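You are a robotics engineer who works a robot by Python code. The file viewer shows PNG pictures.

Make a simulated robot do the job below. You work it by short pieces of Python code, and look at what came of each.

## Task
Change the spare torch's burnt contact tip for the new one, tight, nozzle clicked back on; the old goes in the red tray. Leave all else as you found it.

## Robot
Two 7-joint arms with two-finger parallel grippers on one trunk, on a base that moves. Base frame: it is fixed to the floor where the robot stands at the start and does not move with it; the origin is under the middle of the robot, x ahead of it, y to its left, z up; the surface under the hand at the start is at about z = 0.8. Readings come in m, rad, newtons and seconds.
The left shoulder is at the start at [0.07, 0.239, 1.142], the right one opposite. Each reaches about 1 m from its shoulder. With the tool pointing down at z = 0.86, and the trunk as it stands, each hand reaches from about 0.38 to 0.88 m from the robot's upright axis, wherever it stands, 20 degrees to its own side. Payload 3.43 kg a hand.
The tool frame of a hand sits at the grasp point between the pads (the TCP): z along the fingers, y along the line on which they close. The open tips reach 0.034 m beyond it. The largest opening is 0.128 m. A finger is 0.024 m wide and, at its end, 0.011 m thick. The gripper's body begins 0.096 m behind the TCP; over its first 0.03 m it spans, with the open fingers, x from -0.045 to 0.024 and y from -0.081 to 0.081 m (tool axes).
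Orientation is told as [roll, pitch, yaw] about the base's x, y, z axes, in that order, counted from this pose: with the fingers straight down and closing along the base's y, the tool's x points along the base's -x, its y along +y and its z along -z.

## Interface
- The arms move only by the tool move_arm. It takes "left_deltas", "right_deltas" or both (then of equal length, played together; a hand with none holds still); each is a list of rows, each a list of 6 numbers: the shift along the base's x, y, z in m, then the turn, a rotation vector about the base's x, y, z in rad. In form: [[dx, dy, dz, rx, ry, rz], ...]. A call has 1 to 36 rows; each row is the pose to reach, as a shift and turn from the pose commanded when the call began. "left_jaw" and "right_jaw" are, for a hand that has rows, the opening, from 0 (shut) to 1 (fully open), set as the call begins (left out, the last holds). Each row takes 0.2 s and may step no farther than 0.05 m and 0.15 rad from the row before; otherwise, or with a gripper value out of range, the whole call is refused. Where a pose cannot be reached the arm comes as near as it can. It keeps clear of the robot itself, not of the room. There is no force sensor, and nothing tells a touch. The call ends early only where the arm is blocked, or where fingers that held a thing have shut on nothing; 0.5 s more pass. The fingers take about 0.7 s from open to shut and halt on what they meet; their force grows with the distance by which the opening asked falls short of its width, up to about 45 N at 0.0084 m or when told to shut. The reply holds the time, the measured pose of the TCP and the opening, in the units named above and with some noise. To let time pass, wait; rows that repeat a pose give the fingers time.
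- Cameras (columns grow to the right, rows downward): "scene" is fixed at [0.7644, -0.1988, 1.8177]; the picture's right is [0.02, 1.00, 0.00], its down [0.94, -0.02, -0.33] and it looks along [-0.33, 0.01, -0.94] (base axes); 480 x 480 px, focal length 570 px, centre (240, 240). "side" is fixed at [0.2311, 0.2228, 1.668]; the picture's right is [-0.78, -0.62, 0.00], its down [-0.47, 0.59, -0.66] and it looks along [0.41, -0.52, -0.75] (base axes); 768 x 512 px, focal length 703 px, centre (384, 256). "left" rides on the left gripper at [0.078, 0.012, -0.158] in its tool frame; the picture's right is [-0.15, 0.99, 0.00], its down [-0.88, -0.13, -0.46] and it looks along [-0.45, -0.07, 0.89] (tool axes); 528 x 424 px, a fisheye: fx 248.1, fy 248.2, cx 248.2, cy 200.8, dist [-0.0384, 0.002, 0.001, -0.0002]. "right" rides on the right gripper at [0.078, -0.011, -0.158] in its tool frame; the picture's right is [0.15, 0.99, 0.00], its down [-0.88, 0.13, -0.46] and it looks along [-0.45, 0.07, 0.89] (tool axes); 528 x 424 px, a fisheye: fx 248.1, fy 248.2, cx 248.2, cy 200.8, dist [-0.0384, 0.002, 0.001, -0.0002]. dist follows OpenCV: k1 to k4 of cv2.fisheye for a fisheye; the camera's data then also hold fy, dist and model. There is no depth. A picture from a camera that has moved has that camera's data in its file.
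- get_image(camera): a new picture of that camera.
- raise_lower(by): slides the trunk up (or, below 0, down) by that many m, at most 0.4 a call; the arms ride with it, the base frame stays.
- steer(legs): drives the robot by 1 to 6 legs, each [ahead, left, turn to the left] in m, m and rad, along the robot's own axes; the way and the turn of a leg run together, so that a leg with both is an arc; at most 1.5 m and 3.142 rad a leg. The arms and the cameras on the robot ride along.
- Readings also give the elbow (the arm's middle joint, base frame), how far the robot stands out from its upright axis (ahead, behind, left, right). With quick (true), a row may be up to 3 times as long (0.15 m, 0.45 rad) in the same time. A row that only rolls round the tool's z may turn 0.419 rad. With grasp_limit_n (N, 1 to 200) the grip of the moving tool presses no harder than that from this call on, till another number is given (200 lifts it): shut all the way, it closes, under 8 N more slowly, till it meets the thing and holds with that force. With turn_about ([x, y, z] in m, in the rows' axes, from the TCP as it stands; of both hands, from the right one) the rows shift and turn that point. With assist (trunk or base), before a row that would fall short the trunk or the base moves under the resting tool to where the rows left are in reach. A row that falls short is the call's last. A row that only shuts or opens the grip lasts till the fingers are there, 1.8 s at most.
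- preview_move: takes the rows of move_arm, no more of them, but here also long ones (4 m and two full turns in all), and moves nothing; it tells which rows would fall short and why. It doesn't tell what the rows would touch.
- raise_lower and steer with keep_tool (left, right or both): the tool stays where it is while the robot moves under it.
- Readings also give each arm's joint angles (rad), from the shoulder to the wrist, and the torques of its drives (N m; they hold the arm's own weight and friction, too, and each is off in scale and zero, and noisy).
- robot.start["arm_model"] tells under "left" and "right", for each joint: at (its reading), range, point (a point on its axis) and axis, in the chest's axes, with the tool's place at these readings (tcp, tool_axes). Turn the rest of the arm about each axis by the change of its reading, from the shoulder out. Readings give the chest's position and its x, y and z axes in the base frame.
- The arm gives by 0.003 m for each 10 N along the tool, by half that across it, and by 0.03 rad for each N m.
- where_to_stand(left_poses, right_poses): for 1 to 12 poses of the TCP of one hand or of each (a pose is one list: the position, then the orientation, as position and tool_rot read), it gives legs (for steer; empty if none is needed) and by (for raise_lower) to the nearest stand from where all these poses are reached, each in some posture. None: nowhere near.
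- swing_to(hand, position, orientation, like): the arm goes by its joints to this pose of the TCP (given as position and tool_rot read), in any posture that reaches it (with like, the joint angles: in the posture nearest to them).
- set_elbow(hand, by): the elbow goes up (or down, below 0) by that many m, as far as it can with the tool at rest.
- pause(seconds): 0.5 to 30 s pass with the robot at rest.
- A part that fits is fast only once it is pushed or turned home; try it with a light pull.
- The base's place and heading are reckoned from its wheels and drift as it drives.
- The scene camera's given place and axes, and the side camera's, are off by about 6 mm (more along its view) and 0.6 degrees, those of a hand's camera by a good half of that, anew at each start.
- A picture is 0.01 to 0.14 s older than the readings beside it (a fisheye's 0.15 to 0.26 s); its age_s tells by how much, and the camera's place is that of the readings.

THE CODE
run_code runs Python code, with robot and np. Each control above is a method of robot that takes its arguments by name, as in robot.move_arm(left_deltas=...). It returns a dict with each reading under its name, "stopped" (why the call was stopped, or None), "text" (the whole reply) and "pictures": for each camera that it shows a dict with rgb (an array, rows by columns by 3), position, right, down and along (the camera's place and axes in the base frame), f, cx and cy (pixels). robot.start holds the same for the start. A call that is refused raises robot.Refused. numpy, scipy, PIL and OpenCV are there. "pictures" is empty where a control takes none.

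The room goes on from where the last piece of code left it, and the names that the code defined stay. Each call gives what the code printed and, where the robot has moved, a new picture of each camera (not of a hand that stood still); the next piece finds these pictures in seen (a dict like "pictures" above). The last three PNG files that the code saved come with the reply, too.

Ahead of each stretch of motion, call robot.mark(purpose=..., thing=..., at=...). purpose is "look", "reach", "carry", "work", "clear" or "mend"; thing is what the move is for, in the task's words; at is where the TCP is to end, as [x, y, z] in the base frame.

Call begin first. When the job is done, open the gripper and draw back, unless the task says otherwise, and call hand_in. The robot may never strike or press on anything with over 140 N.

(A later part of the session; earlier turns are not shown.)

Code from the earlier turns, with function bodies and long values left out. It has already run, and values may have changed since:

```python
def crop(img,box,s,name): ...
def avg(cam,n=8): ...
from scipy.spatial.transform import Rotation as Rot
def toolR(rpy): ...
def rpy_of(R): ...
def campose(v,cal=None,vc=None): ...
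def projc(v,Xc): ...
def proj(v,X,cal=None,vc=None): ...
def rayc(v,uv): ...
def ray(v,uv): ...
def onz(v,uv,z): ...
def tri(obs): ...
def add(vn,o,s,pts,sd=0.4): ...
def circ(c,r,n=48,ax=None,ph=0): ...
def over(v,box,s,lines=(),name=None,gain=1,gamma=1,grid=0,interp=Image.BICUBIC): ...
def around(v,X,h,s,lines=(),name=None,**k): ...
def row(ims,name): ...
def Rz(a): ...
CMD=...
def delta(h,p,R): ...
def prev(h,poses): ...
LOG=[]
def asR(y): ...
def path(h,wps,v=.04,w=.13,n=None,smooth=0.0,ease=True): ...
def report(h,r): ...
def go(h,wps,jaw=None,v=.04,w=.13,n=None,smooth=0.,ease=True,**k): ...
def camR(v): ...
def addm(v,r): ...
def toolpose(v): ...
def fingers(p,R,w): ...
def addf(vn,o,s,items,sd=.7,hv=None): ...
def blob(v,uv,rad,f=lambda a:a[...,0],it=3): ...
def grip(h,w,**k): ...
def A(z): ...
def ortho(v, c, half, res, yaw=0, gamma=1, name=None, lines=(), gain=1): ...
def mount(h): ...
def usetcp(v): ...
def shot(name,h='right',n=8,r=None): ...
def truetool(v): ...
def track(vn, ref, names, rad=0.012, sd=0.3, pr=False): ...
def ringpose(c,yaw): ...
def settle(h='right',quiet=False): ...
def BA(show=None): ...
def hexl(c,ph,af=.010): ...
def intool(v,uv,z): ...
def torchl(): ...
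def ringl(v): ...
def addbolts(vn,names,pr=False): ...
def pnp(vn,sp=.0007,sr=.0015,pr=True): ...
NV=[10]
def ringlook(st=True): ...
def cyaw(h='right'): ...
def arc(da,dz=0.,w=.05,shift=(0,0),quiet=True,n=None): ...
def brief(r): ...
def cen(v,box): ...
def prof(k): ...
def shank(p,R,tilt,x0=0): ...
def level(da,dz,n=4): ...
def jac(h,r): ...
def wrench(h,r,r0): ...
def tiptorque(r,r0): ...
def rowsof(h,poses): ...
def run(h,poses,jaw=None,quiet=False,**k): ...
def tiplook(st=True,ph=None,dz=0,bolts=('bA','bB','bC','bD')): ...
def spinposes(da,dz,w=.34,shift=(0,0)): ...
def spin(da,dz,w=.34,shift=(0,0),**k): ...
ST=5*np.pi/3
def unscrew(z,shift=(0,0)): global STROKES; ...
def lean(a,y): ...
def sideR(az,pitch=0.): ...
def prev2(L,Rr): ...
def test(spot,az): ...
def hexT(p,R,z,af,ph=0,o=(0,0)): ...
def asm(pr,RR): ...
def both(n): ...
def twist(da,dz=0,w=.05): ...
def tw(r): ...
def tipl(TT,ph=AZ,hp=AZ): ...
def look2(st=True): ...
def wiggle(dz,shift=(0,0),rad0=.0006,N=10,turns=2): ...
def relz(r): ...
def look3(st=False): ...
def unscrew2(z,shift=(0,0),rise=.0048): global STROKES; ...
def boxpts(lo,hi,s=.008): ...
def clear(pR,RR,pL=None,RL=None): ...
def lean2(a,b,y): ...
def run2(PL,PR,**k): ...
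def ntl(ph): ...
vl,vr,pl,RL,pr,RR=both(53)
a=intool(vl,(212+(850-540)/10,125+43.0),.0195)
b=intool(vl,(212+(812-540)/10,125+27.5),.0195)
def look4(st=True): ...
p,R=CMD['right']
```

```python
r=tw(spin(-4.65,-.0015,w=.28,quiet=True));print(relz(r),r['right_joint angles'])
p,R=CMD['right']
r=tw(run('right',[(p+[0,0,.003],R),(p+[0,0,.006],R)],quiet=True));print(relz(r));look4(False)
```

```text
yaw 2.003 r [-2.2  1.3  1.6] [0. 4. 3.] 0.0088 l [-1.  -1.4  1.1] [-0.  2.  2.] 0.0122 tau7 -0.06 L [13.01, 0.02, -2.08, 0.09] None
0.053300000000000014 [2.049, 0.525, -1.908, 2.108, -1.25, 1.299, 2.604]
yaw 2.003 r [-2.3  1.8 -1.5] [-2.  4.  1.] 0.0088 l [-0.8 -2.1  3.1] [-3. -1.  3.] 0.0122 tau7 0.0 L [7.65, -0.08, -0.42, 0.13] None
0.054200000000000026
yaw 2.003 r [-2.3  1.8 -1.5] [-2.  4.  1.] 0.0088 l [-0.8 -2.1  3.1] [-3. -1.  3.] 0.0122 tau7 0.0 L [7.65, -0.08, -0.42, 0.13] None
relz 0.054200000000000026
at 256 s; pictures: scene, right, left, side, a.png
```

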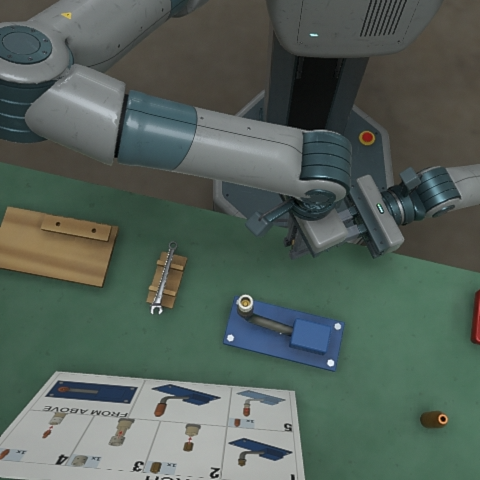

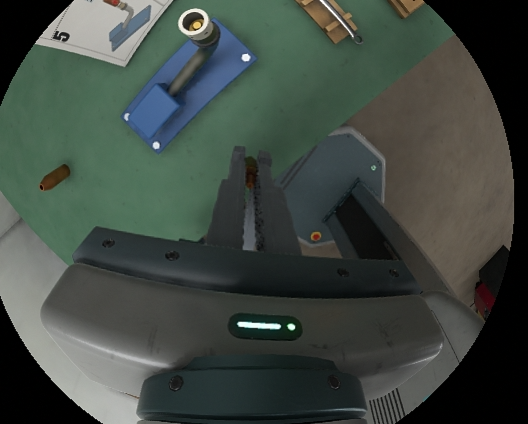

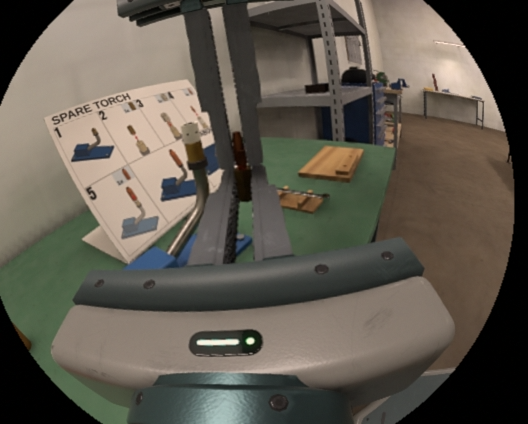

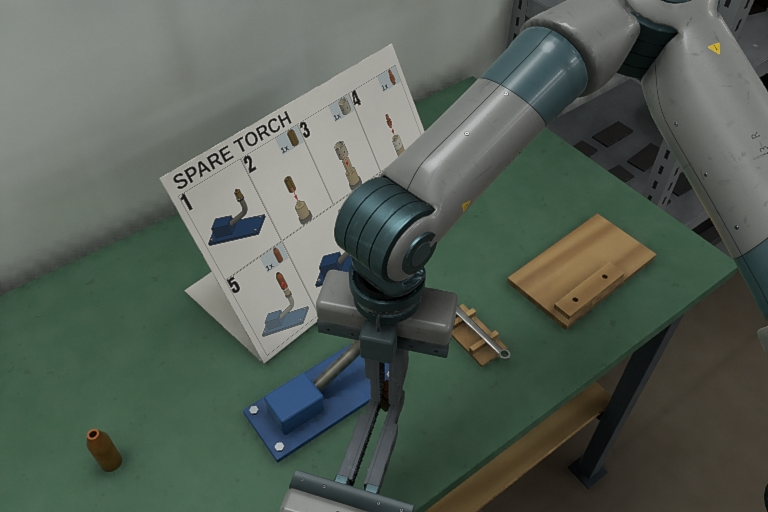

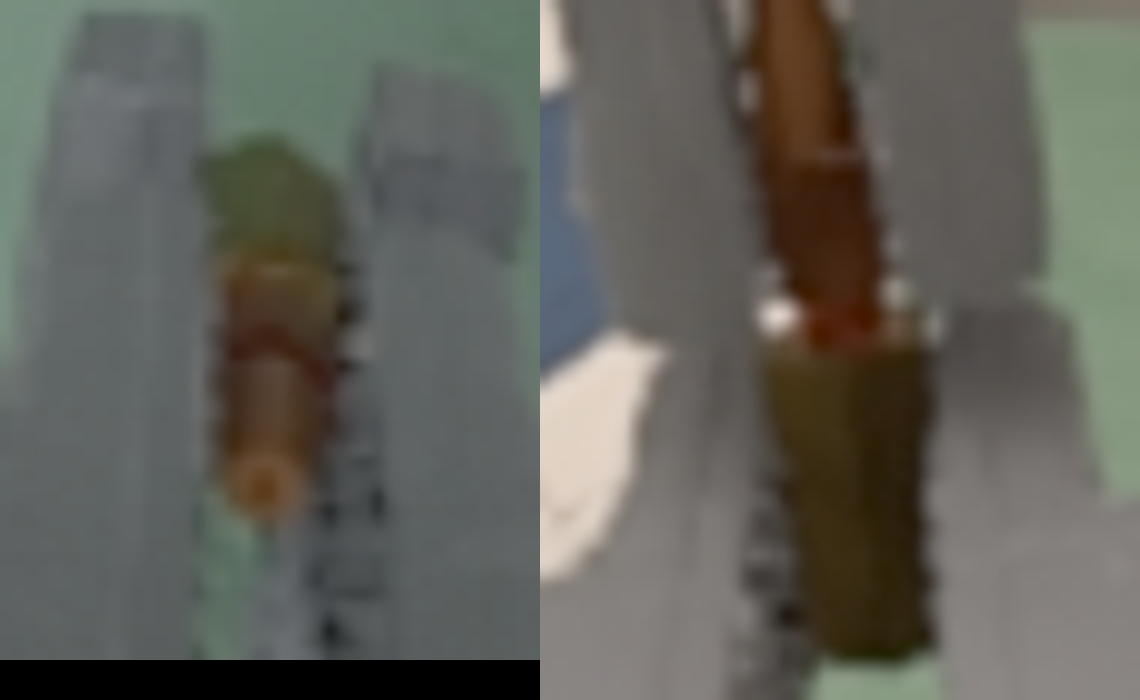

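```python
def screw(z,ang=ST,back=ST,shift=(0,0),dz=-.0012):
    grip('right',.021,quiet=True)
    tw(spin(back,z-CMD['right'][0][2],w=.40,shift=shift,quiet=True))
    r0=tw(grip('right',0.0,quiet=True));print('  q7',r0['right_joint angles'][6],'relz',relz(r0))
    if not .0083<r0['right_gripper_width']<.0102: return None
    r=tw(spin(-ang,dz*ang/ST,quiet=True));print('  relz',relz(r));return r
for i in range(3):
    r=screw(.9928-.0003*i,shift=(.0005,0) if i==0 else(0,0))
    if r is None or r['right_joint torques'][6]>.15 or r['stopped']: break
look4(False)
```

```text
yaw 0.956 r [-1.6  0.  -0.6] [ 6. -0.  1.] 0.021 l [-2.  -1.9  2.6] [-2. -1.  0.] 0.0122 tau7 -0.1 L [9.88, 0.0, -0.9, 0.08] None
yaw 0.956 r [-2.4  1.2 -0.6] [2. 2. 1.] 0.0086 l [-1.9 -1.9  2.6] [ 0. -0.  2.] 0.0122 tau7 -0.09 L [10.66, -0.12, -0.66, 0.24] None
  q7 -2.543 relz 0.0524
yaw 2.003 r [-1.6  1.   0.6] [-0.  5. -1.] 0.0086 l [-1.8 -2.1  2.7] [-3.  1.  4.] 0.0122 tau7 -0.02 L [10.95, 0.31, -0.84, 0.13] None
  relz 0.05230000000000001
yaw 0.956 r [-0.8  0.2  0.6] [ 3. -1. -2.] 0.0208 l [-2.  -1.9  2.7] [-1. -0. -1.] 0.0122 tau7 -0.13 L [9.65, 0.04, -0.8, 0.11] None
yaw 0.956 r [-0.7  0.6  0.7] [ 3.  2. -2.] 0.0086 l [-1.9 -1.6  2.7] [-1.  0.  3.] 0.0122 tau7 -0.09 L [10.74, 0.03, -0.59, 0.23] None
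  q7 -2.539 relz 0.053300000000000014
yaw 2.003 r [-1.4  1.5 -0.6] [0. 2. 1.] 0.0086 l [-1.9 -1.8  2.2] [-2.  0.  2.] 0.0122 tau7 -0.02 L [11.27, 0.14, -1.15, 0.29] None
  relz 0.05130000000000001
yaw 0.956 r [-1.5  1.4 -1. ] [ 5. -3.  0.] 0.0208 l [-2.  -1.8  2.6] [-2. -1.  1.] 0.0122 tau7 -0.12 L [9.33, 0.1, -0.78, 0.12] None
yaw 0.956 r [-1.6  1.4  0.8] [1. 0. 1.] 0.009 l [-1.8 -1.9  2.7] [-3.  1.  4.] 0.0122 tau7 -0.08 L [10.07, 0.18, -0.57, 0.37] None
  q7 -2.539 relz 0.053100000000000036
yaw 2.003 r [-0.9  2.2 -0.3] [ 2. -0. -3.] 0.009 l [-2.1 -2.   2.8] [-2. -3.  1.] 0.0122 tau7 0.0 L [10.56, -0.07, -0.53, 0.23] None
  relz 0.05070000000000008
yaw 2.003 r [-0.9  2.2 -0.3] [ 2. -0. -3.] 0.009 l [-2.1 -2.   2.8] [-2. -3.  1.] 0.0122 tau7 0.0 L [10.56, -0.07, -0.53, 0.23] None
relz 0.05070000000000008
at 285 s; pictures: scene, right, left, side, a.png
```

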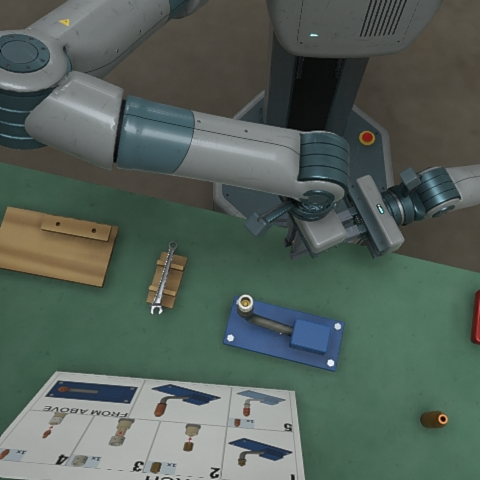

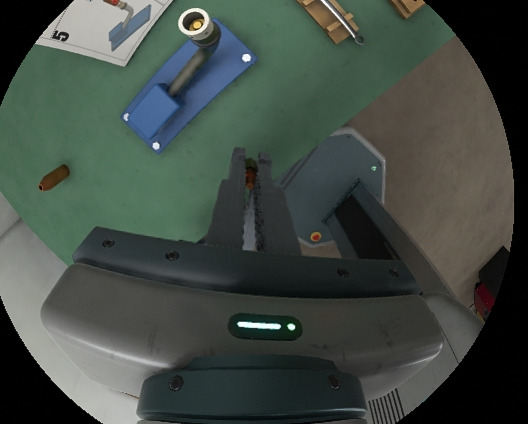

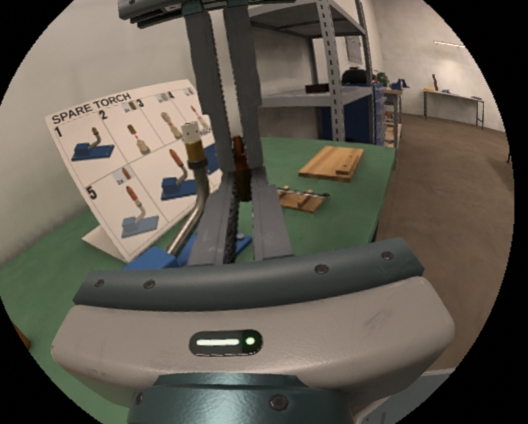

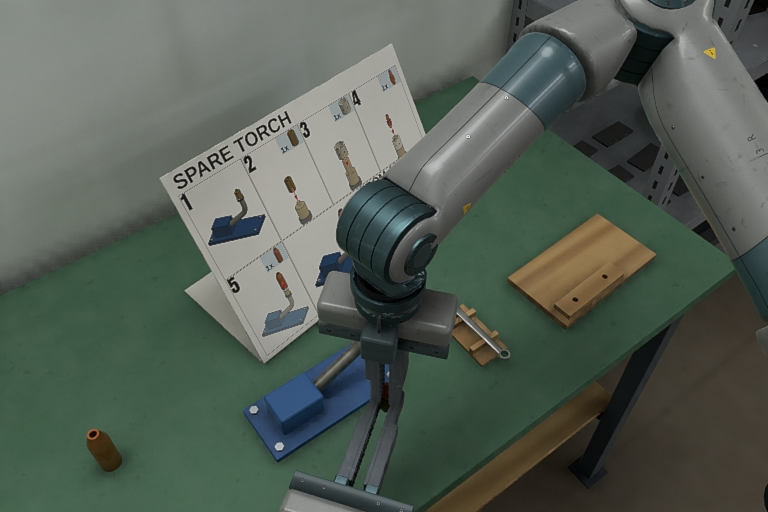

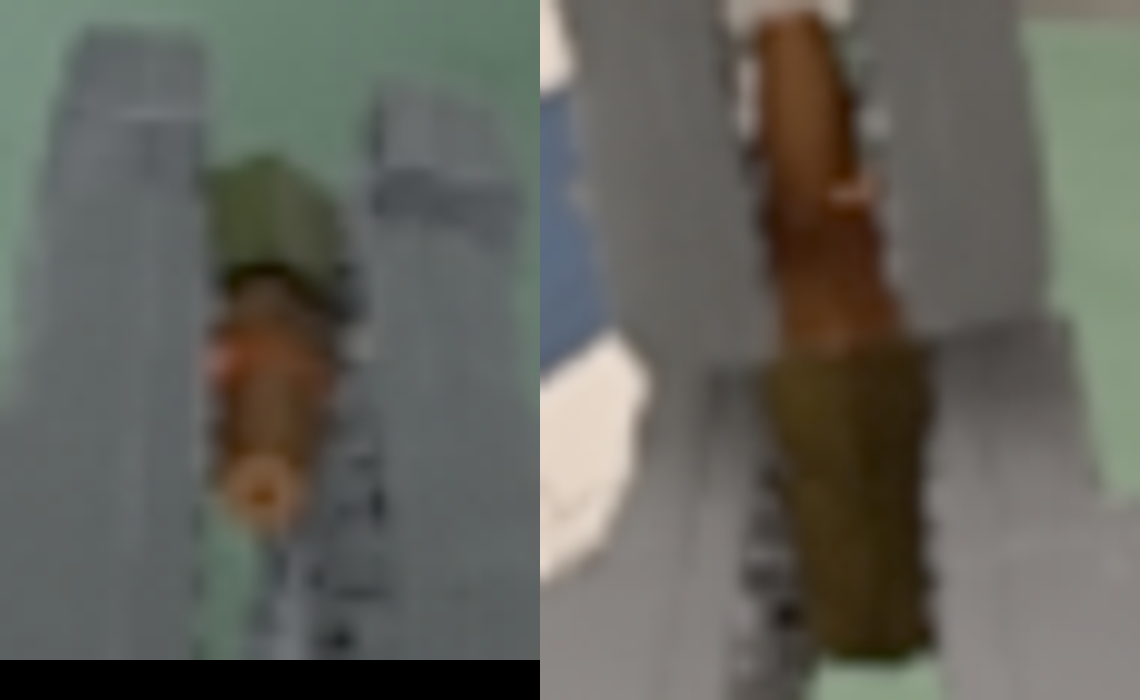

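```python
import inspect
look4(False)
from PIL import Image
Image.fromarray(robot.get_image(camera='side')['pictures']['side']['rgb']).save('s.png')
```

```text
yaw 2.003 r [-0.9  2.2 -0.3] [ 2. -0. -3.] 0.009 l [-2.1 -2.   2.8] [-2. -3.  1.] 0.0122 tau7 0.0 L [10.56, -0.07, -0.53, 0.23] None
relz 0.05070000000000008
at 285 s; pictures: a.png, s.png
```

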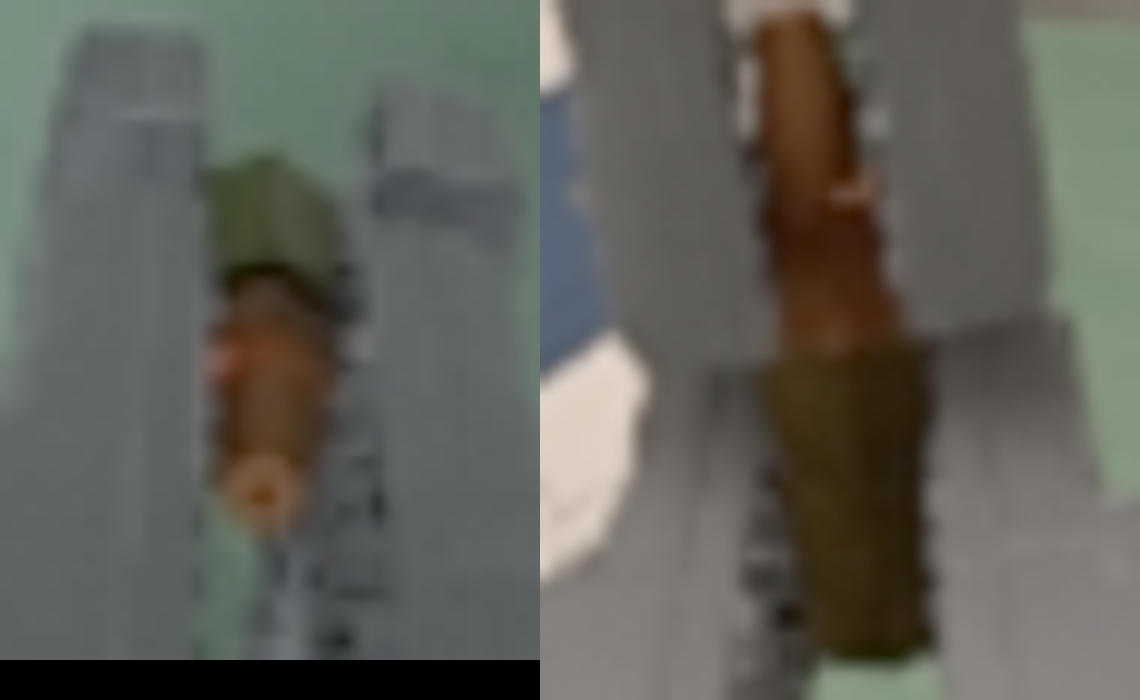

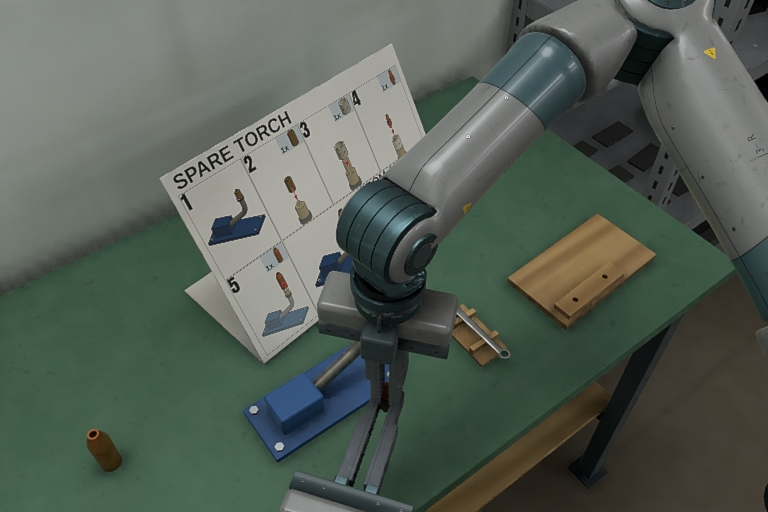

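```python
robot.mark(purpose='work',thing='new contact tip',at=[0.487,-0.108,0.991])
grip('right',.021,quiet=True)
tw(spin(ST,.9918-CMD['right'][0][2],w=.40,quiet=True))
r0=tw(grip('right',0.0,quiet=True));print('  q7',r0['right_joint angles'][6],'relz',relz(r0))
SEAT=[]
if .0083<r0['right_gripper_width']<.0102:
    for i in range(10):
        r=twist(-.26,-.00004,w=.13);SEAT.append((cyaw(),r))
        if abs(r['right_joint torques'][6])>.10 or r['right_gripper_width']>.0095: break
look4(False)
```

```text
yaw 0.956 r [-0.3  3.4 -1. ] [-3.  5.  0.] 0.0208 l [-2.  -1.8  2.5] [-2. -0. -0.] 0.0122 tau7 -0.13 L [9.55, 0.13, -0.79, 0.16] None
yaw 0.956 r [-0.3  3.2 -0.9] [-1.  1.  2.] 0.0085 l [-1.9 -2.   2.6] [-1.  0.  1.] 0.0122 tau7 -0.11 L [10.53, -0.19, -0.81, 0.03] None
  q7 -2.538 relz 0.051100000000000034
yaw 0.696 r [-0.2  3.  -0.9] [-2.  4. -1.] 0.0085 l [-1.9 -2.   2.7] [ 0. -1.  2.] 0.0122 tau7 -0.01 L [10.52, 0.09, -0.71, 0.19] None
yaw 0.436 r [-1.3  2.5  1.1] [-0.  5.  1.] 0.0085 l [-1.9 -2.   2.7] [ 0. -0. -0.] 0.0122 tau7 -0.04 L [10.5, -0.04, -0.71, 0.19] None
yaw 0.176 r [-1.5  2.4  1.2] [-1.  3. -1.] 0.0085 l [-2.  -2.   2.8] [-0. -1.  0.] 0.0122 tau7 -0.03 L [10.23, 0.06, -0.63, 0.18] None
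yaw -0.084 r [-1.5  2.1  1.1] [-1. -1. -1.] 0.0085 l [-2.  -2.1  2.7] [-1. -3.  2.] 0.0122 tau7 -0.04 L [9.18, 0.18, -0.84, 0.17] None
yaw -0.344 r [-1.6  2.2  1.1] [0. 3. 1.] 0.0085 l [-2.1 -1.8  2.7] [-1. -0.  1.] 0.0122 tau7 -0.01 L [9.08, -0.1, -0.56, 0.33] None
yaw -0.604 r [-0.7  1.   0.7] [ 3.  4. -1.] 0.0085 l [-2.  -1.9  2.7] [-1. -0.  0.] 0.0122 tau7 -0.03 L [10.07, -0.05, -0.68, 0.17] None
yaw -0.864 r [-0.8  1.2  0.9] [ 2.  1. -4.] 0.0085 l [-1.9 -1.7  2.7] [-1. -0.  1.] 0.0122 tau7 -0.06 L [10.05, 0.2, -0.42, 0.07] None
yaw -1.124 r [-0.8  1.2  0.7] [ 1.  4. -1.] 0.0085 l [-1.9 -1.6  2.7] [-3.  1.  5.] 0.0122 tau7 -0.01 L [9.7, 0.09, -0.46, 0.07] None
yaw -1.384 r [-1.1  1.4  0.9] [1. 4. 4.] 0.0085 l [-1.9 -1.4  2.7] [-5. -0.  2.] 0.0122 tau7 -0.03 L [10.46, 0.28, -0.66, 0.02] None
yaw -1.644 r [-1.2  1.   0.8] [0. 5. 0.] 0.0085 l [-2.  -1.7  2.7] [-3.  2.  1.] 0.0122 tau7 -0.03 L [10.17, 0.18, -0.59, 0.13] None
yaw -1.644 r [-1.2  1.   0.8] [0. 5. 0.] 0.0085 l [-2.  -1.7  2.7] [-3.  2.  1.] 0.0122 tau7 -0.03 L [10.17, 0.18, -0.59, 0.13] None
relz 0.05230000000000001
at 299 s; pictures: scene, right, left, side, a.png
```

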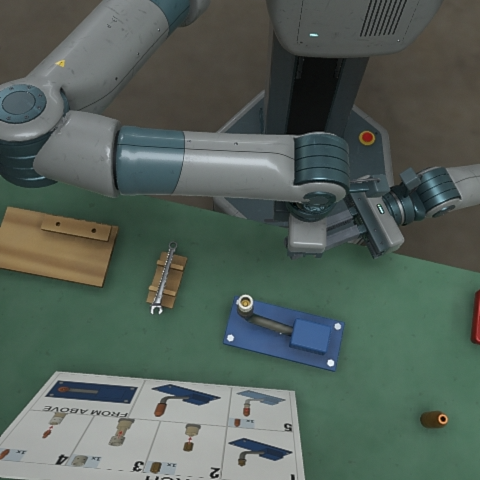

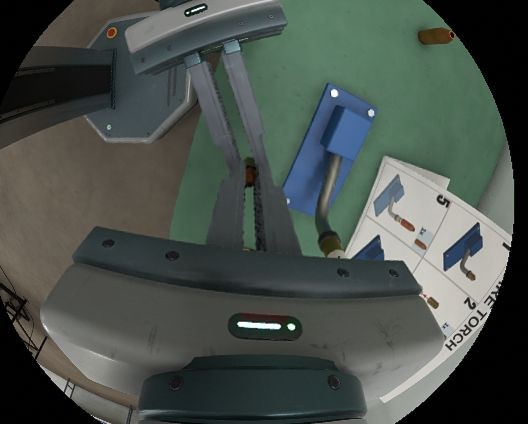

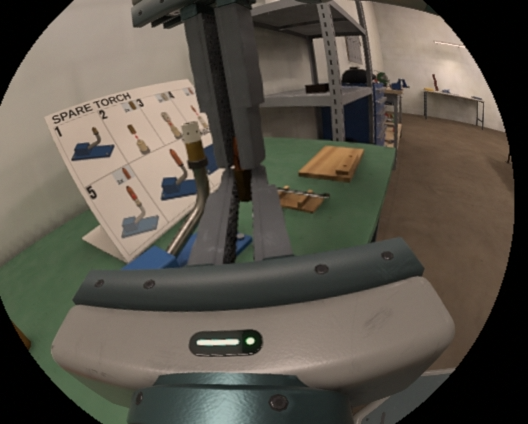

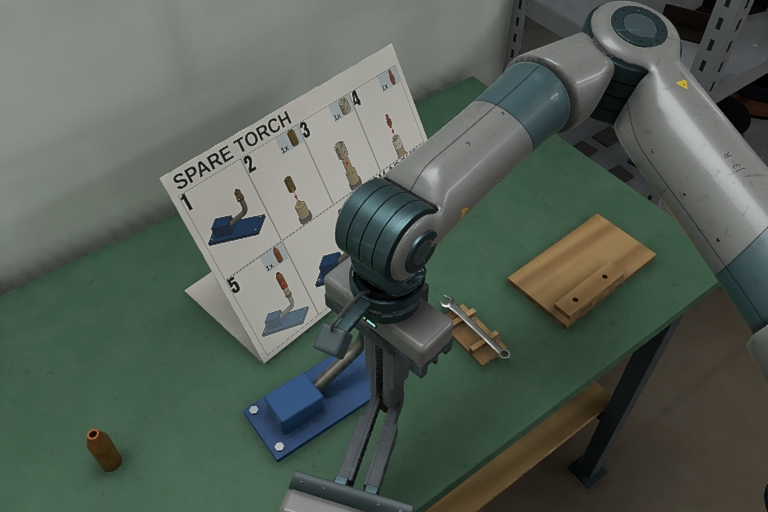

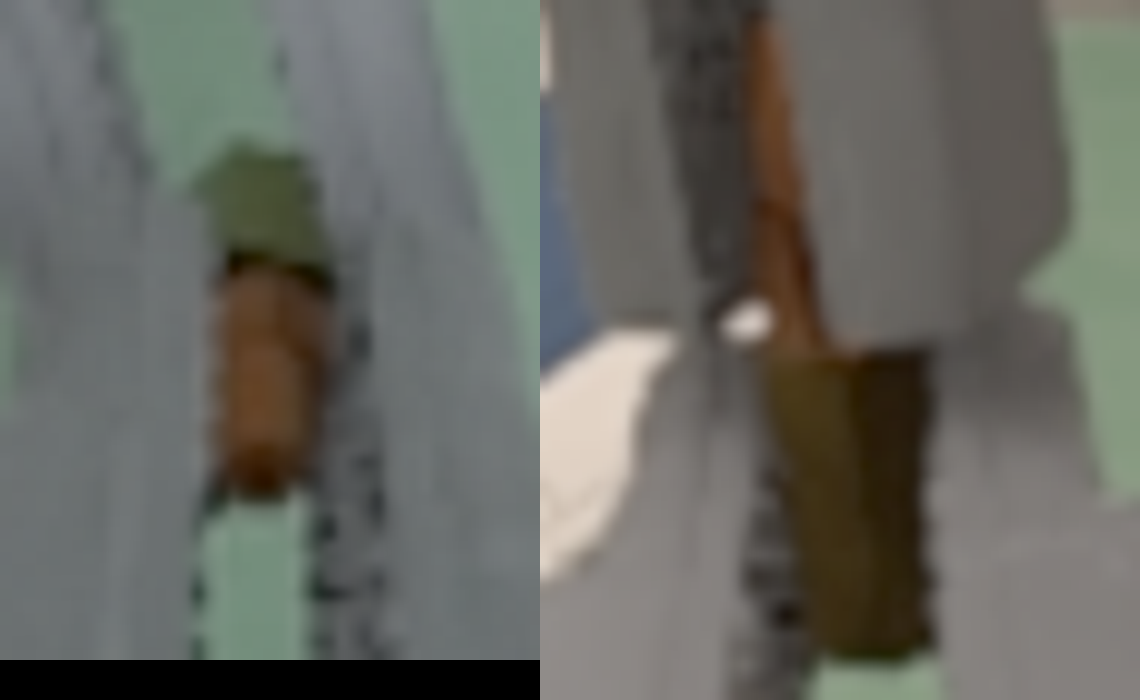

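```python
for i in range(10):
    r=twist(-.2636,-.00008,w=.132);SEAT.append((cyaw(),r))
    if r['right_joint torques'][6]>.08 or r['right_joint torques'][6]<-.14 or r['right_gripper_width']>.0095: break
look4(False)
```

```text
yaw -1.908 r [-1.1  1.1  1. ] [1. 4. 2.] 0.0085 l [-2.  -1.6  2.7] [-1. -0.  3.] 0.0122 tau7 -0.01 L [10.0, 0.1, -0.78, 0.18] None
yaw -2.171 r [-0.9  1.2  1.1] [1. 2. 1.] 0.0085 l [-1.6 -1.7  2.7] [-1. -0.  1.] 0.0122 tau7 -0.09 L [10.42, 0.2, -0.39, 0.22] None
yaw -2.435 r [-0.9  1.3  1.1] [1. 3. 3.] 0.0085 l [-1.6 -1.7  2.8] [-2.  1.  2.] 0.0122 tau7 -0.03 L [10.09, 0.56, -0.44, 0.12] None
yaw -2.698 r [-0.9  1.3  0.9] [1. 2. 2.] 0.0085 l [-0.8 -1.4  1.6] [-2.  0.  3.] 0.0122 tau7 -0.02 L [11.52, 0.48, -0.6, 0.13] None
yaw -2.962 r [-1.5  1.4  1.1] [1. 1. 0.] 0.0085 l [-1.3 -1.5  1.7] [-2. -1. -1.] 0.0122 tau7 -0.09 L [9.96, 0.29, -0.59, 0.34] None
yaw 3.058 r [-0.7  1.3  1.1] [3. 6. 0.] 0.0085 l [-0.7 -1.6  1.7] [-0.  1.  2.] 0.0122 tau7 -0.02 L [10.91, 0.36, -0.84, 0.08] None
yaw 2.794 r [-0.7  1.6  1.1] [-0.  5.  4.] 0.0085 l [-0.8 -1.7  1.6] [-1.  1. -0.] 0.0122 tau7 0.1 L [11.8, 0.36, -0.77, 0.14] None
yaw 2.794 r [-0.7  1.6  1.1] [-0.  5.  4.] 0.0085 l [-0.8 -1.7  1.6] [-1.  1. -0.] 0.0122 tau7 0.1 L [11.8, 0.36, -0.77, 0.14] None
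relz 0.053100000000000036
at 306 s; pictures: scene, right, left, side, a.png
```

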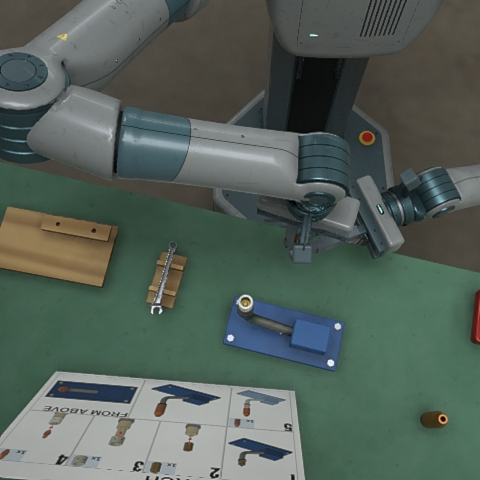

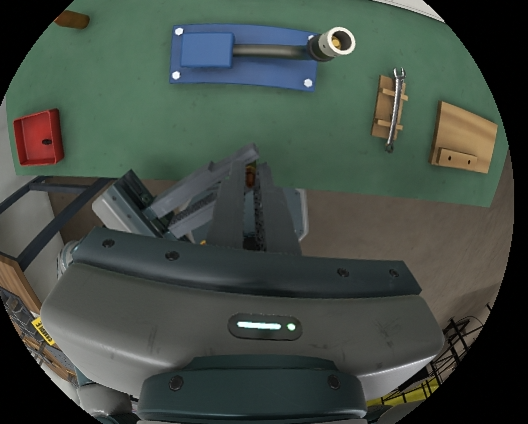

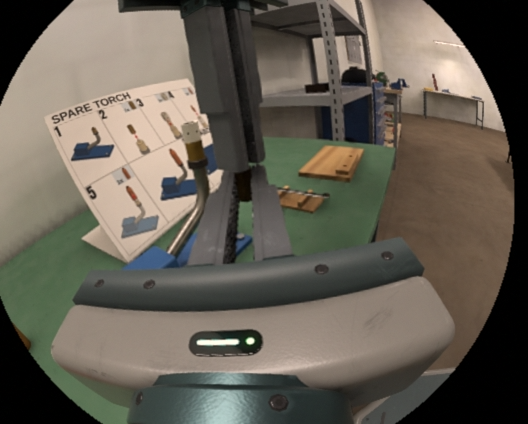

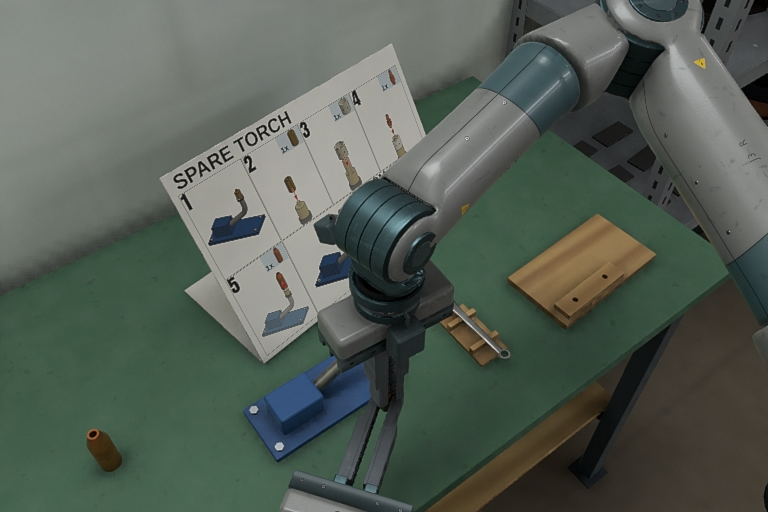

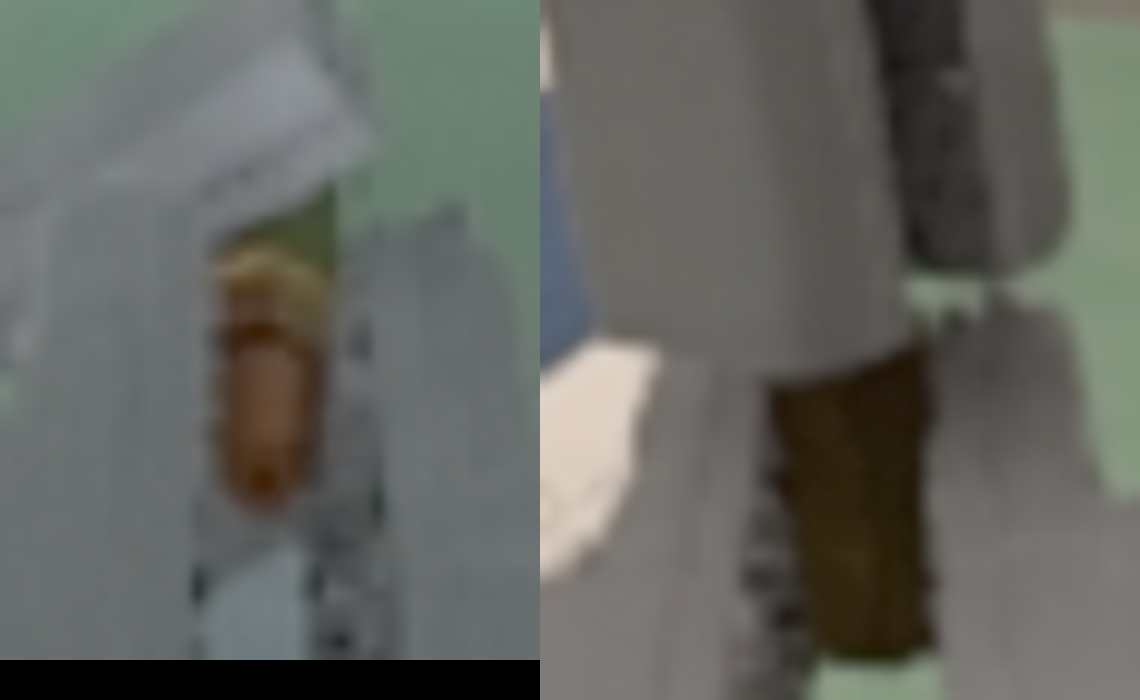

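```python
for i in range(4):
    r=twist(-.08,0,w=.08);SEAT.append((cyaw(),r))
    if r['right_joint torques'][6]>.24 or r['right_gripper_width']>.0093: break
```

```text
yaw 2.714 r [-0.6  1.5  1.1] [2. 5. 5.] 0.0086 l [-0.8 -1.7  1.6] [-1.  4. -2.] 0.0122 tau7 0.12 L [10.48, 0.26, -0.76, 0.19] None
yaw 2.634 r [-0.8  1.4  1.2] [4. 5. 6.] 0.0085 l [-1.2 -1.6  1.7] [-3.  2. -3.] 0.0122 tau7 0.17 L [10.06, 0.1, -0.73, 0.16] None
yaw 2.554 r [-0.7  1.2  1.3] [3. 1. 2.] 0.0093 l [-1.3 -1.6  1.8] [-2.  2. -3.] 0.0122 tau7 0.22 L [9.56, 0.1, -0.63, 0.03] None
yaw 2.474 r [-0.7  1.   1.3] [4. 2. 8.] 0.0095 l [-1.3 -1.1  1.7] [-1.  0. -5.] 0.0122 tau7 0.18 L [10.15, -0.1, -0.63, 0.07] None
at 309 s; pictures: scene, right, left, side
```

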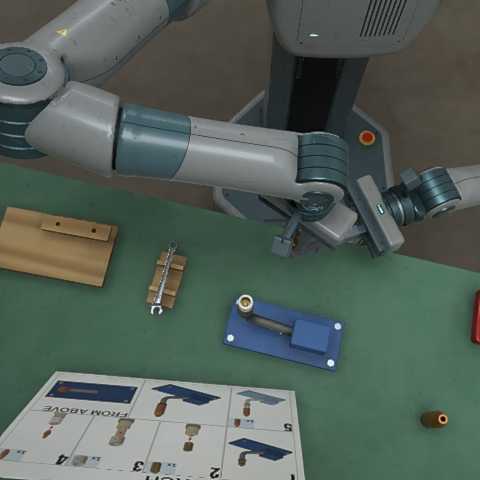

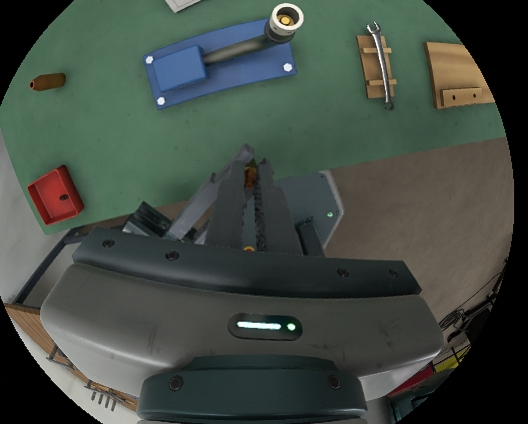

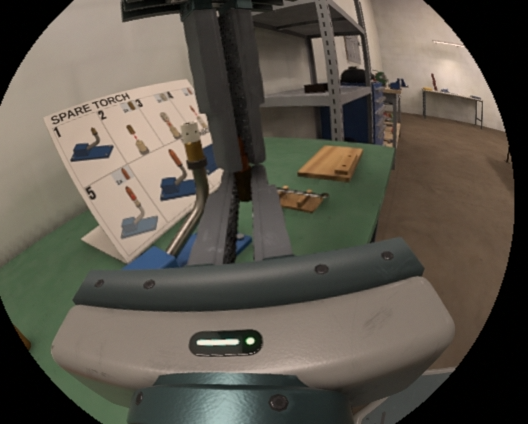

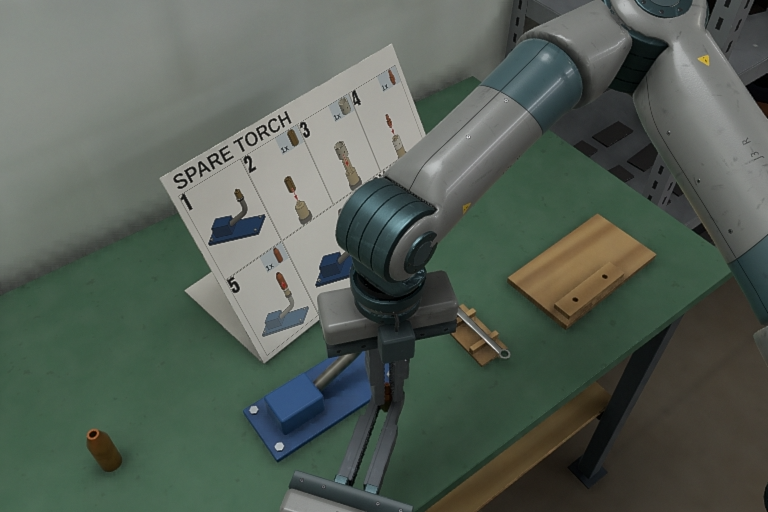

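```python
for i,(h,p,R,r) in enumerate(LOG):
    if h=='right':
        y=np.arctan2(*(R@[-1,0,0])[[1,0]])
        er=Rot.from_matrix(toolR(r['right_tool_rot'])@R.T).as_rotvec()
        print(i,r['time'] if 'time' in r else '',np.round(p,4),'yaw %.3f'%y,'w',r['right_gripper_width'],'e',np.round(R.T@(np.array(r['right_position'])-p)*1e3,1),'erz %.0f'%(er[2]*1e3),r['right_joint torques'])
print(LAST.keys())
```

```text
8 e [-0.8  1.1  1.1] erz 0 [31.81, -0.65, 11.07, -0.34, 0.07, 0.34, -0.14]
109  [ 0.5213 -0.0322  0.9936] yaw 1.100 w 0.0209 e [-1.7  3.3 -1. ] erz 0 [30.5, -1.01, 9.87, -0.47, -0.03, 0.01, -0.1]
110  [ 0.5213 -0.0322  0.9895] yaw 2.147 w 0.0209 e [-0.7  1.5 -0.3] erz -3 [29.38, -0.81, 8.75, -1.52, -0.08, -0.17, -0.01]
111  [ 0.5213 -0.0322  0.9895] yaw 2.147 w 0.0088 e [-0.6 -0.2  0. ] erz -3 [27.69, 0.19, 8.05, -1.27, 0.0, 0.38, -0.12]
112  [ 0.5213 -0.0322  0.9943] yaw 1.100 w 0.0088 e [-1.6  2.1  0.7] erz -1 [32.59, -0.65, 11.7, -0.68, 0.2, 0.41, -0.17]
113  [ 0.5213 -0.0322  0.9943] yaw 1.100 w 0.0208 e [-0.8  3.  -0.6] erz -1 [30.42, -0.48, 9.79, -0.57, -0.04, 0.04, -0.11]
114  [ 0.5213 -0.0322  0.9902] yaw 2.147 w 0.0208 e [-1.6  0.5 -0.5] erz -2 [29.09, -0.86, 8.63, -1.67, -0.04, -0.12, 0.0]
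115  [ 0.5213 -0.0322  0.9902] yaw 2.147 w 0.0094 e [-1.7  0.7 -0.7] erz -4 [28.62, -0.95, 9.21, -1.26, 0.29, -0.14, -0.12]
116  [ 0.5213 -0.0322  0.995 ] yaw 1.100 w 0.0094 e [-2.5  1.9  0.5] erz 0 [31.46, -1.1, 11.41, 0.34, 0.29, -0.14, -0.11]
117  [ 0.5213 -0.0322  0.995 ] yaw 1.100 w 0.0208 e [-2.2  1.6 -1.2] erz 0 [30.03, -0.46, 9.64, -0.56, 0.01, 0.05, -0.12]
118  [ 0.5213 -0.0322  0.9909] yaw 2.147 w 0.0208 e [-2.2  0.  -0.2] erz -4 [29.36, 0.09, 8.91, -1.34, -0.18, -0.21, -0.04]
119  [ 0.5213 -0.0322  0.9909] yaw 2.147 w 0.0087 e [-2.  -0.2 -0.5] erz -4 [28.37, -0.99, 9.32, -1.7, -0.04, -0.25, -0.12]
120  [ 0.5213 -0.0322  0.9957] yaw 1.100 w 0.0087 e [-0.9  1.1  0.2] erz -1 [29.97, -0.87, 9.63, -0.19, -0.19, 0.03, -0.09]
121  [ 0.5213 -0.0322  1.0237] yaw 1.100 w 0.0087 e [-0.8  2.1  0.1] erz -4 [30.51, -0.95, 10.06, -0.67, 0.02, 0.03, -0.14]
122  [0.6001 0.2653 0.847 ] yaw 0.534 w 0.0236 e [-0.3  2.1  0.8] erz 1 [32.5, -2.48, 8.87, 1.15, -0.01, -0.59, -0.09]
123  [0.6051 0.2503 0.947 ] yaw 0.534 w 0.0236 e [-1.6  2.6  2. ] erz 1 [33.69, -1.23, 9.21, 0.76, 0.08, -0.43, -0.1]
124  [ 0.4129 -0.4743  0.892 ] yaw -0.200 w 0.0278 e [ 1.8 -0.3 -0.4] erz 0 [12.96, -0.07, 9.32, 0.94, -0.01, 0.02, 0.0]
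125  [ 0.4138 -0.4735  0.8538] yaw -0.200 w 0.0188 e [ 0.9  3.  -1.9] erz 0 [10.57, 1.16, 7.4, 0.94, -0.06, -0.4, -0.02]
126  [ 0.4131 -0.4737  0.857 ] yaw -0.200 w 0.0188 e [0.1 3.4 1.2] erz 1 [13.37, 0.78, 9.04, 0.98, -0.1, -0.22, -0.01]
127  [ 0.4131 -0.4737  0.857 ] yaw -0.200 w 0.0089 e [ 1.   2.8 -1. ] erz 2 [13.45, 1.49, 9.04, 1.3, -0.16, -0.29, -0.01]
128  [ 0.4131 -0.4737  0.892 ] yaw -0.200 w 0.0089 e [1.9 1.5 0.1] erz 2 [13.13, 0.24, 9.12, 0.38, -0.08, 0.0, 0.01]
129  [ 0.4877 -0.1072  1.009 ] yaw 0.370 w 0.0089 e [-0.7  1.9  0.7] erz -3 [27.03, -1.02, 9.08, -0.57, -0.16, -0.18, -0.12]
130  [ 0.4869 -0.1078  0.9985] yaw 0.370 w 0.0088 e [ 0.8  2.1 -1. ] erz -3 [27.39, -1.47, 8.9, -0.43, -0.21, -0.22, -0.01]
131  [ 0.4869 -0.1078  0.9915] yaw 0.370 w 0.0088 e [-0.6  1.  -1.5] erz -3 [25.68, -1.01, 8.25, 0.16, 0.23, 0.04, -0.01]
132  [ 0.4869 -0.1078  0.99  ] yaw 2.003 w 0.0088 e [-2.1  1.4 -1.6] erz 3 [24.58, -2.23, 6.11, -0.53, -0.25, 0.28, -0.06]
133  [ 0.4869 -0.1078  0.996 ] yaw 2.003 w 0.0088 e [-2.6  1.3  1.5] erz 1 [28.19, -1.78, 8.86, -1.29, -0.03, 0.73, 0.0]
134  [ 0.4869 -0.1078  0.996 ] yaw 2.003 w 0.021 e [-2.8  1.2 -1. ] erz 1 [27.07, -2.27, 8.62, -1.47, -0.09, -0.01, -0.11]
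135  [ 0.4874 -0.1078  0.9928] yaw 0.956 w 0.021 e [0.9 1.3 0.6] erz 1 [27.25, -1.34, 9.43, -0.22, -0.2, -0.04, -0.1]
136  [ 0.4874 -0.1078  0.9928] yaw 0.956 w 0.0086 e [0.4 2.7 0.6] erz 1 [28.02, -0.9, 9.84, -0.29, -0.26, 0.1, -0.09]
137  [ 0.4874 -0.1078  0.9916] yaw 2.003 w 0.0086 e [-1.6  1.  -0.6] erz -1 [27.55, -1.86, 8.22, -1.29, -0.57, 0.1, -0.02]
138  [ 0.4874 -0.1078  0.9916] yaw 2.003 w 0.0208 e [-1.8  0.5 -0.9] erz -0 [26.28, -1.46, 9.19, -1.59, -0.07, 0.0, -0.07]
139  [ 0.4874 -0.1078  0.9925] yaw 0.956 w 0.0208 e [ 0.3  0.8 -0.6] erz -2 [27.41, -0.68, 9.39, -0.38, -0.19, -0.06, -0.13]
140  [ 0.4874 -0.1078  0.9925] yaw 0.956 w 0.0086 e [-0.1  0.9 -0.7] erz -2 [27.77, -0.97, 9.56, -0.55, -0.27, -0.41, -0.09]
141  [ 0.4874 -0.1078  0.9913] yaw 2.003 w 0.0086 e [-2.   0.6  0.6] erz 1 [26.23, -2.54, 8.1, -1.19, -0.25, -0.12, -0.02]
142  [ 0.4874 -0.1078  0.9913] yaw 2.003 w 0.0208 e [-1.8  0.6  0.6] erz 1 [26.94, -1.84, 8.97, -1.33, -0.06, 0.01, -0.09]
143  [ 0.4874 -0.1078  0.9922] yaw 0.956 w 0.0208 e [-0.3  2.   1. ] erz 0 [28.45, -0.88, 8.81, -0.16, -0.19, -0.23, -0.12]
144  [ 0.4874 -0.1078  0.9922] yaw 0.956 w 0.009 e [-0.3  2.1 -0.8] erz 1 [27.76, -0.52, 9.18, 0.06, -0.28, 0.24, -0.08]
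145  [ 0.4874 -0.1078  0.991 ] yaw 2.003 w 0.009 e [-2.4 -0.1  0.3] erz -3 [27.47, -1.47, 8.7, -1.09, -0.32, -0.06, 0.0]
146  [ 0.4874 -0.1078  0.991 ] yaw 2.003 w 0.0208 e [-2.2 -0.3 -0.4] erz -3 [26.38, -1.86, 8.62, -1.4, -0.13, -0.1, -0.09]
147  [ 0.4874 -0.1078  0.9918] yaw 0.956 w 0.0208 e [-2.7  2.2  1. ] erz 0 [28.56, -1.46, 9.37, -0.37, -0.04, 0.02, -0.13]
148  [ 0.4874 -0.1078  0.9918] yaw 0.956 w 0.0085 e [-2.5  2.1  0.9] erz 2 [27.66, -0.62, 9.31, -0.57, -0.04, 0.04, -0.11]
149  [ 0.4874 -0.1078  0.9918] yaw 0.696 w 0.0085 e [-1.8  2.4  0.9] erz -1 [28.57, -0.49, 9.17, -0.49, -0.15, -0.02, -0.01]
150  [ 0.4874 -0.1078  0.9917] yaw 0.436 w 0.0085 e [ 0.1  2.8 -1.1] erz 1 [28.87, -0.59, 9.3, -0.59, -0.14, 0.0, -0.04]
151  [ 0.4874 -0.1078  0.9917] yaw 0.176 w 0.0085 e [ 1.   2.7 -1.2] erz -1 [28.44, -0.94, 9.44, -0.26, -0.18, -0.07, -0.03]
152  [ 0.4874 -0.1078  0.9916] yaw -0.084 w 0.0085 e [ 1.7  2.  -1.1] erz -1 [28.52, -0.61, 8.79, -0.45, -0.3, -0.06, -0.04]
153  [ 0.4874 -0.1078  0.9916] yaw -0.344 w 0.0085 e [ 2.2  1.6 -1.1] erz 1 [28.03, -0.99, 9.05, -0.26, 0.02, -0.09, -0.01]
154  [ 0.4874 -0.1078  0.9916] yaw -0.604 w 0.0085 e [ 1.1  0.5 -0.7] erz -1 [27.99, -0.8, 9.26, -0.59, -0.03, -0.14, -0.03]
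155  [ 0.4874 -0.1078  0.9915] yaw -0.864 w 0.0085 e [ 1.4  0.2 -0.9] erz -4 [27.59, -1.69, 9.49, -1.13, -0.22, -0.23, -0.06]
156  [ 0.4874 -0.1078  0.9915] yaw -1.124 w 0.0085 e [ 1.5 -0.2 -0.7] erz -1 [28.53, -1.12, 9.59, -0.68, -0.28, -0.54, -0.01]
157  [ 0.4874 -0.1078  0.9914] yaw -1.384 w 0.0085 e [ 1.6 -0.8 -0.9] erz 4 [28.31, -2.2, 9.47, -0.84, -0.27, -0.85, -0.03]
158  [ 0.4874 -0.1078  0.9914] yaw -1.644 w 0.0085 e [ 1.  -1.2 -0.8] erz 0 [28.56, -1.28, 9.1, -0.82, -0.28, -0.47, -0.03]
159  [ 0.4874 -0.1078  0.9913] yaw -1.908 w 0.0085 e [ 0.7 -1.4 -1. ] erz 2 [27.98, -1.31, 9.51, -0.9, -0.33, -0.53, -0.01]
160  [ 0.4874 -0.1078  0.9912] yaw -2.171 w 0.0085 e [ 0.5 -1.4 -1.1] erz 1 [27.67, -1.23, 9.55, -1.55, -0.68, -0.25, -0.09]
161  [ 0.4874 -0.1078  0.9912] yaw -2.435 w 0.0085 e [ 0.2 -1.6 -1.1] erz 3 [28.49, -1.94, 9.36, -1.58, -0.59, -0.48, -0.03]
162  [ 0.4874 -0.1078  0.9911] yaw -2.698 w 0.0085 e [-0.2 -1.6 -0.9] erz 2 [28.68, -1.21, 9.0, -1.82, -0.78, -0.38, -0.02]
163  [ 0.4874 -0.1078  0.991 ] yaw -2.962 w 0.0085 e [-1.2 -1.7 -1.1] erz 0 [27.27, -1.73, 9.32, -1.66, -0.59, 0.02, -0.09]
164  [ 0.4874 -0.1078  0.9909] yaw 3.058 w 0.0085 e [-0.8 -1.3 -1.1] erz 0 [28.16, -1.76, 8.72, -1.5, -0.7, -0.06, -0.02]
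165  [ 0.4874 -0.1078  0.9908] yaw 2.794 w 0.0085 e [-1.2 -1.3 -1.1] erz 4 [28.33, -1.71, 8.74, -2.05, -0.81, -0.12, 0.1]
166  [ 0.4874 -0.1078  0.9908] yaw 2.714 w 0.0086 e [-1.2 -1.2 -1.1] erz 5 [27.21, -1.71, 8.85, -2.07, -0.76, 0.04, 0.12]
167  [ 0.4874 -0.1078  0.9908] yaw 2.634 w 0.0085 e [-1.4 -0.9 -1.2] erz 6 [27.11, -1.61, 8.82, -2.01, -0.46, -0.09, 0.17]
168  [ 0.4874 -0.1078  0.9908] yaw 2.554 w 0.0093 e [-1.3 -0.7 -1.3] erz 2 [27.64, -1.25, 8.89, -1.61, -0.39, -0.15, 0.22]
169  [ 0.4874 -0.1078  0.9908] yaw 2.474 w 0.0095 e [-1.2 -0.4 -1.3] erz 8 [27.8, -2.03, 8.8, -1.42, -0.19, -0.23, 0.18]
dict_keys(['stopped', 'text', 'time_s', 'left_position', 'left_tool_rot', 'left_gripper_width', 'left_joint angles', 'left_joint torques', 'left_elbow', 'right_position', 'right_tool_rot', 'right_gripper_width', 'right_joint angles', 'right_joint torques', 'right_elbow', "right joints allow a turn about the tool's z of", 'trunk travel left (down, up)', 'robot x, y, heading', 'stands out', 'chest position', 'chest axes', 'pictures'])
at 309 s; pictures: none, as the robot has not moved
```

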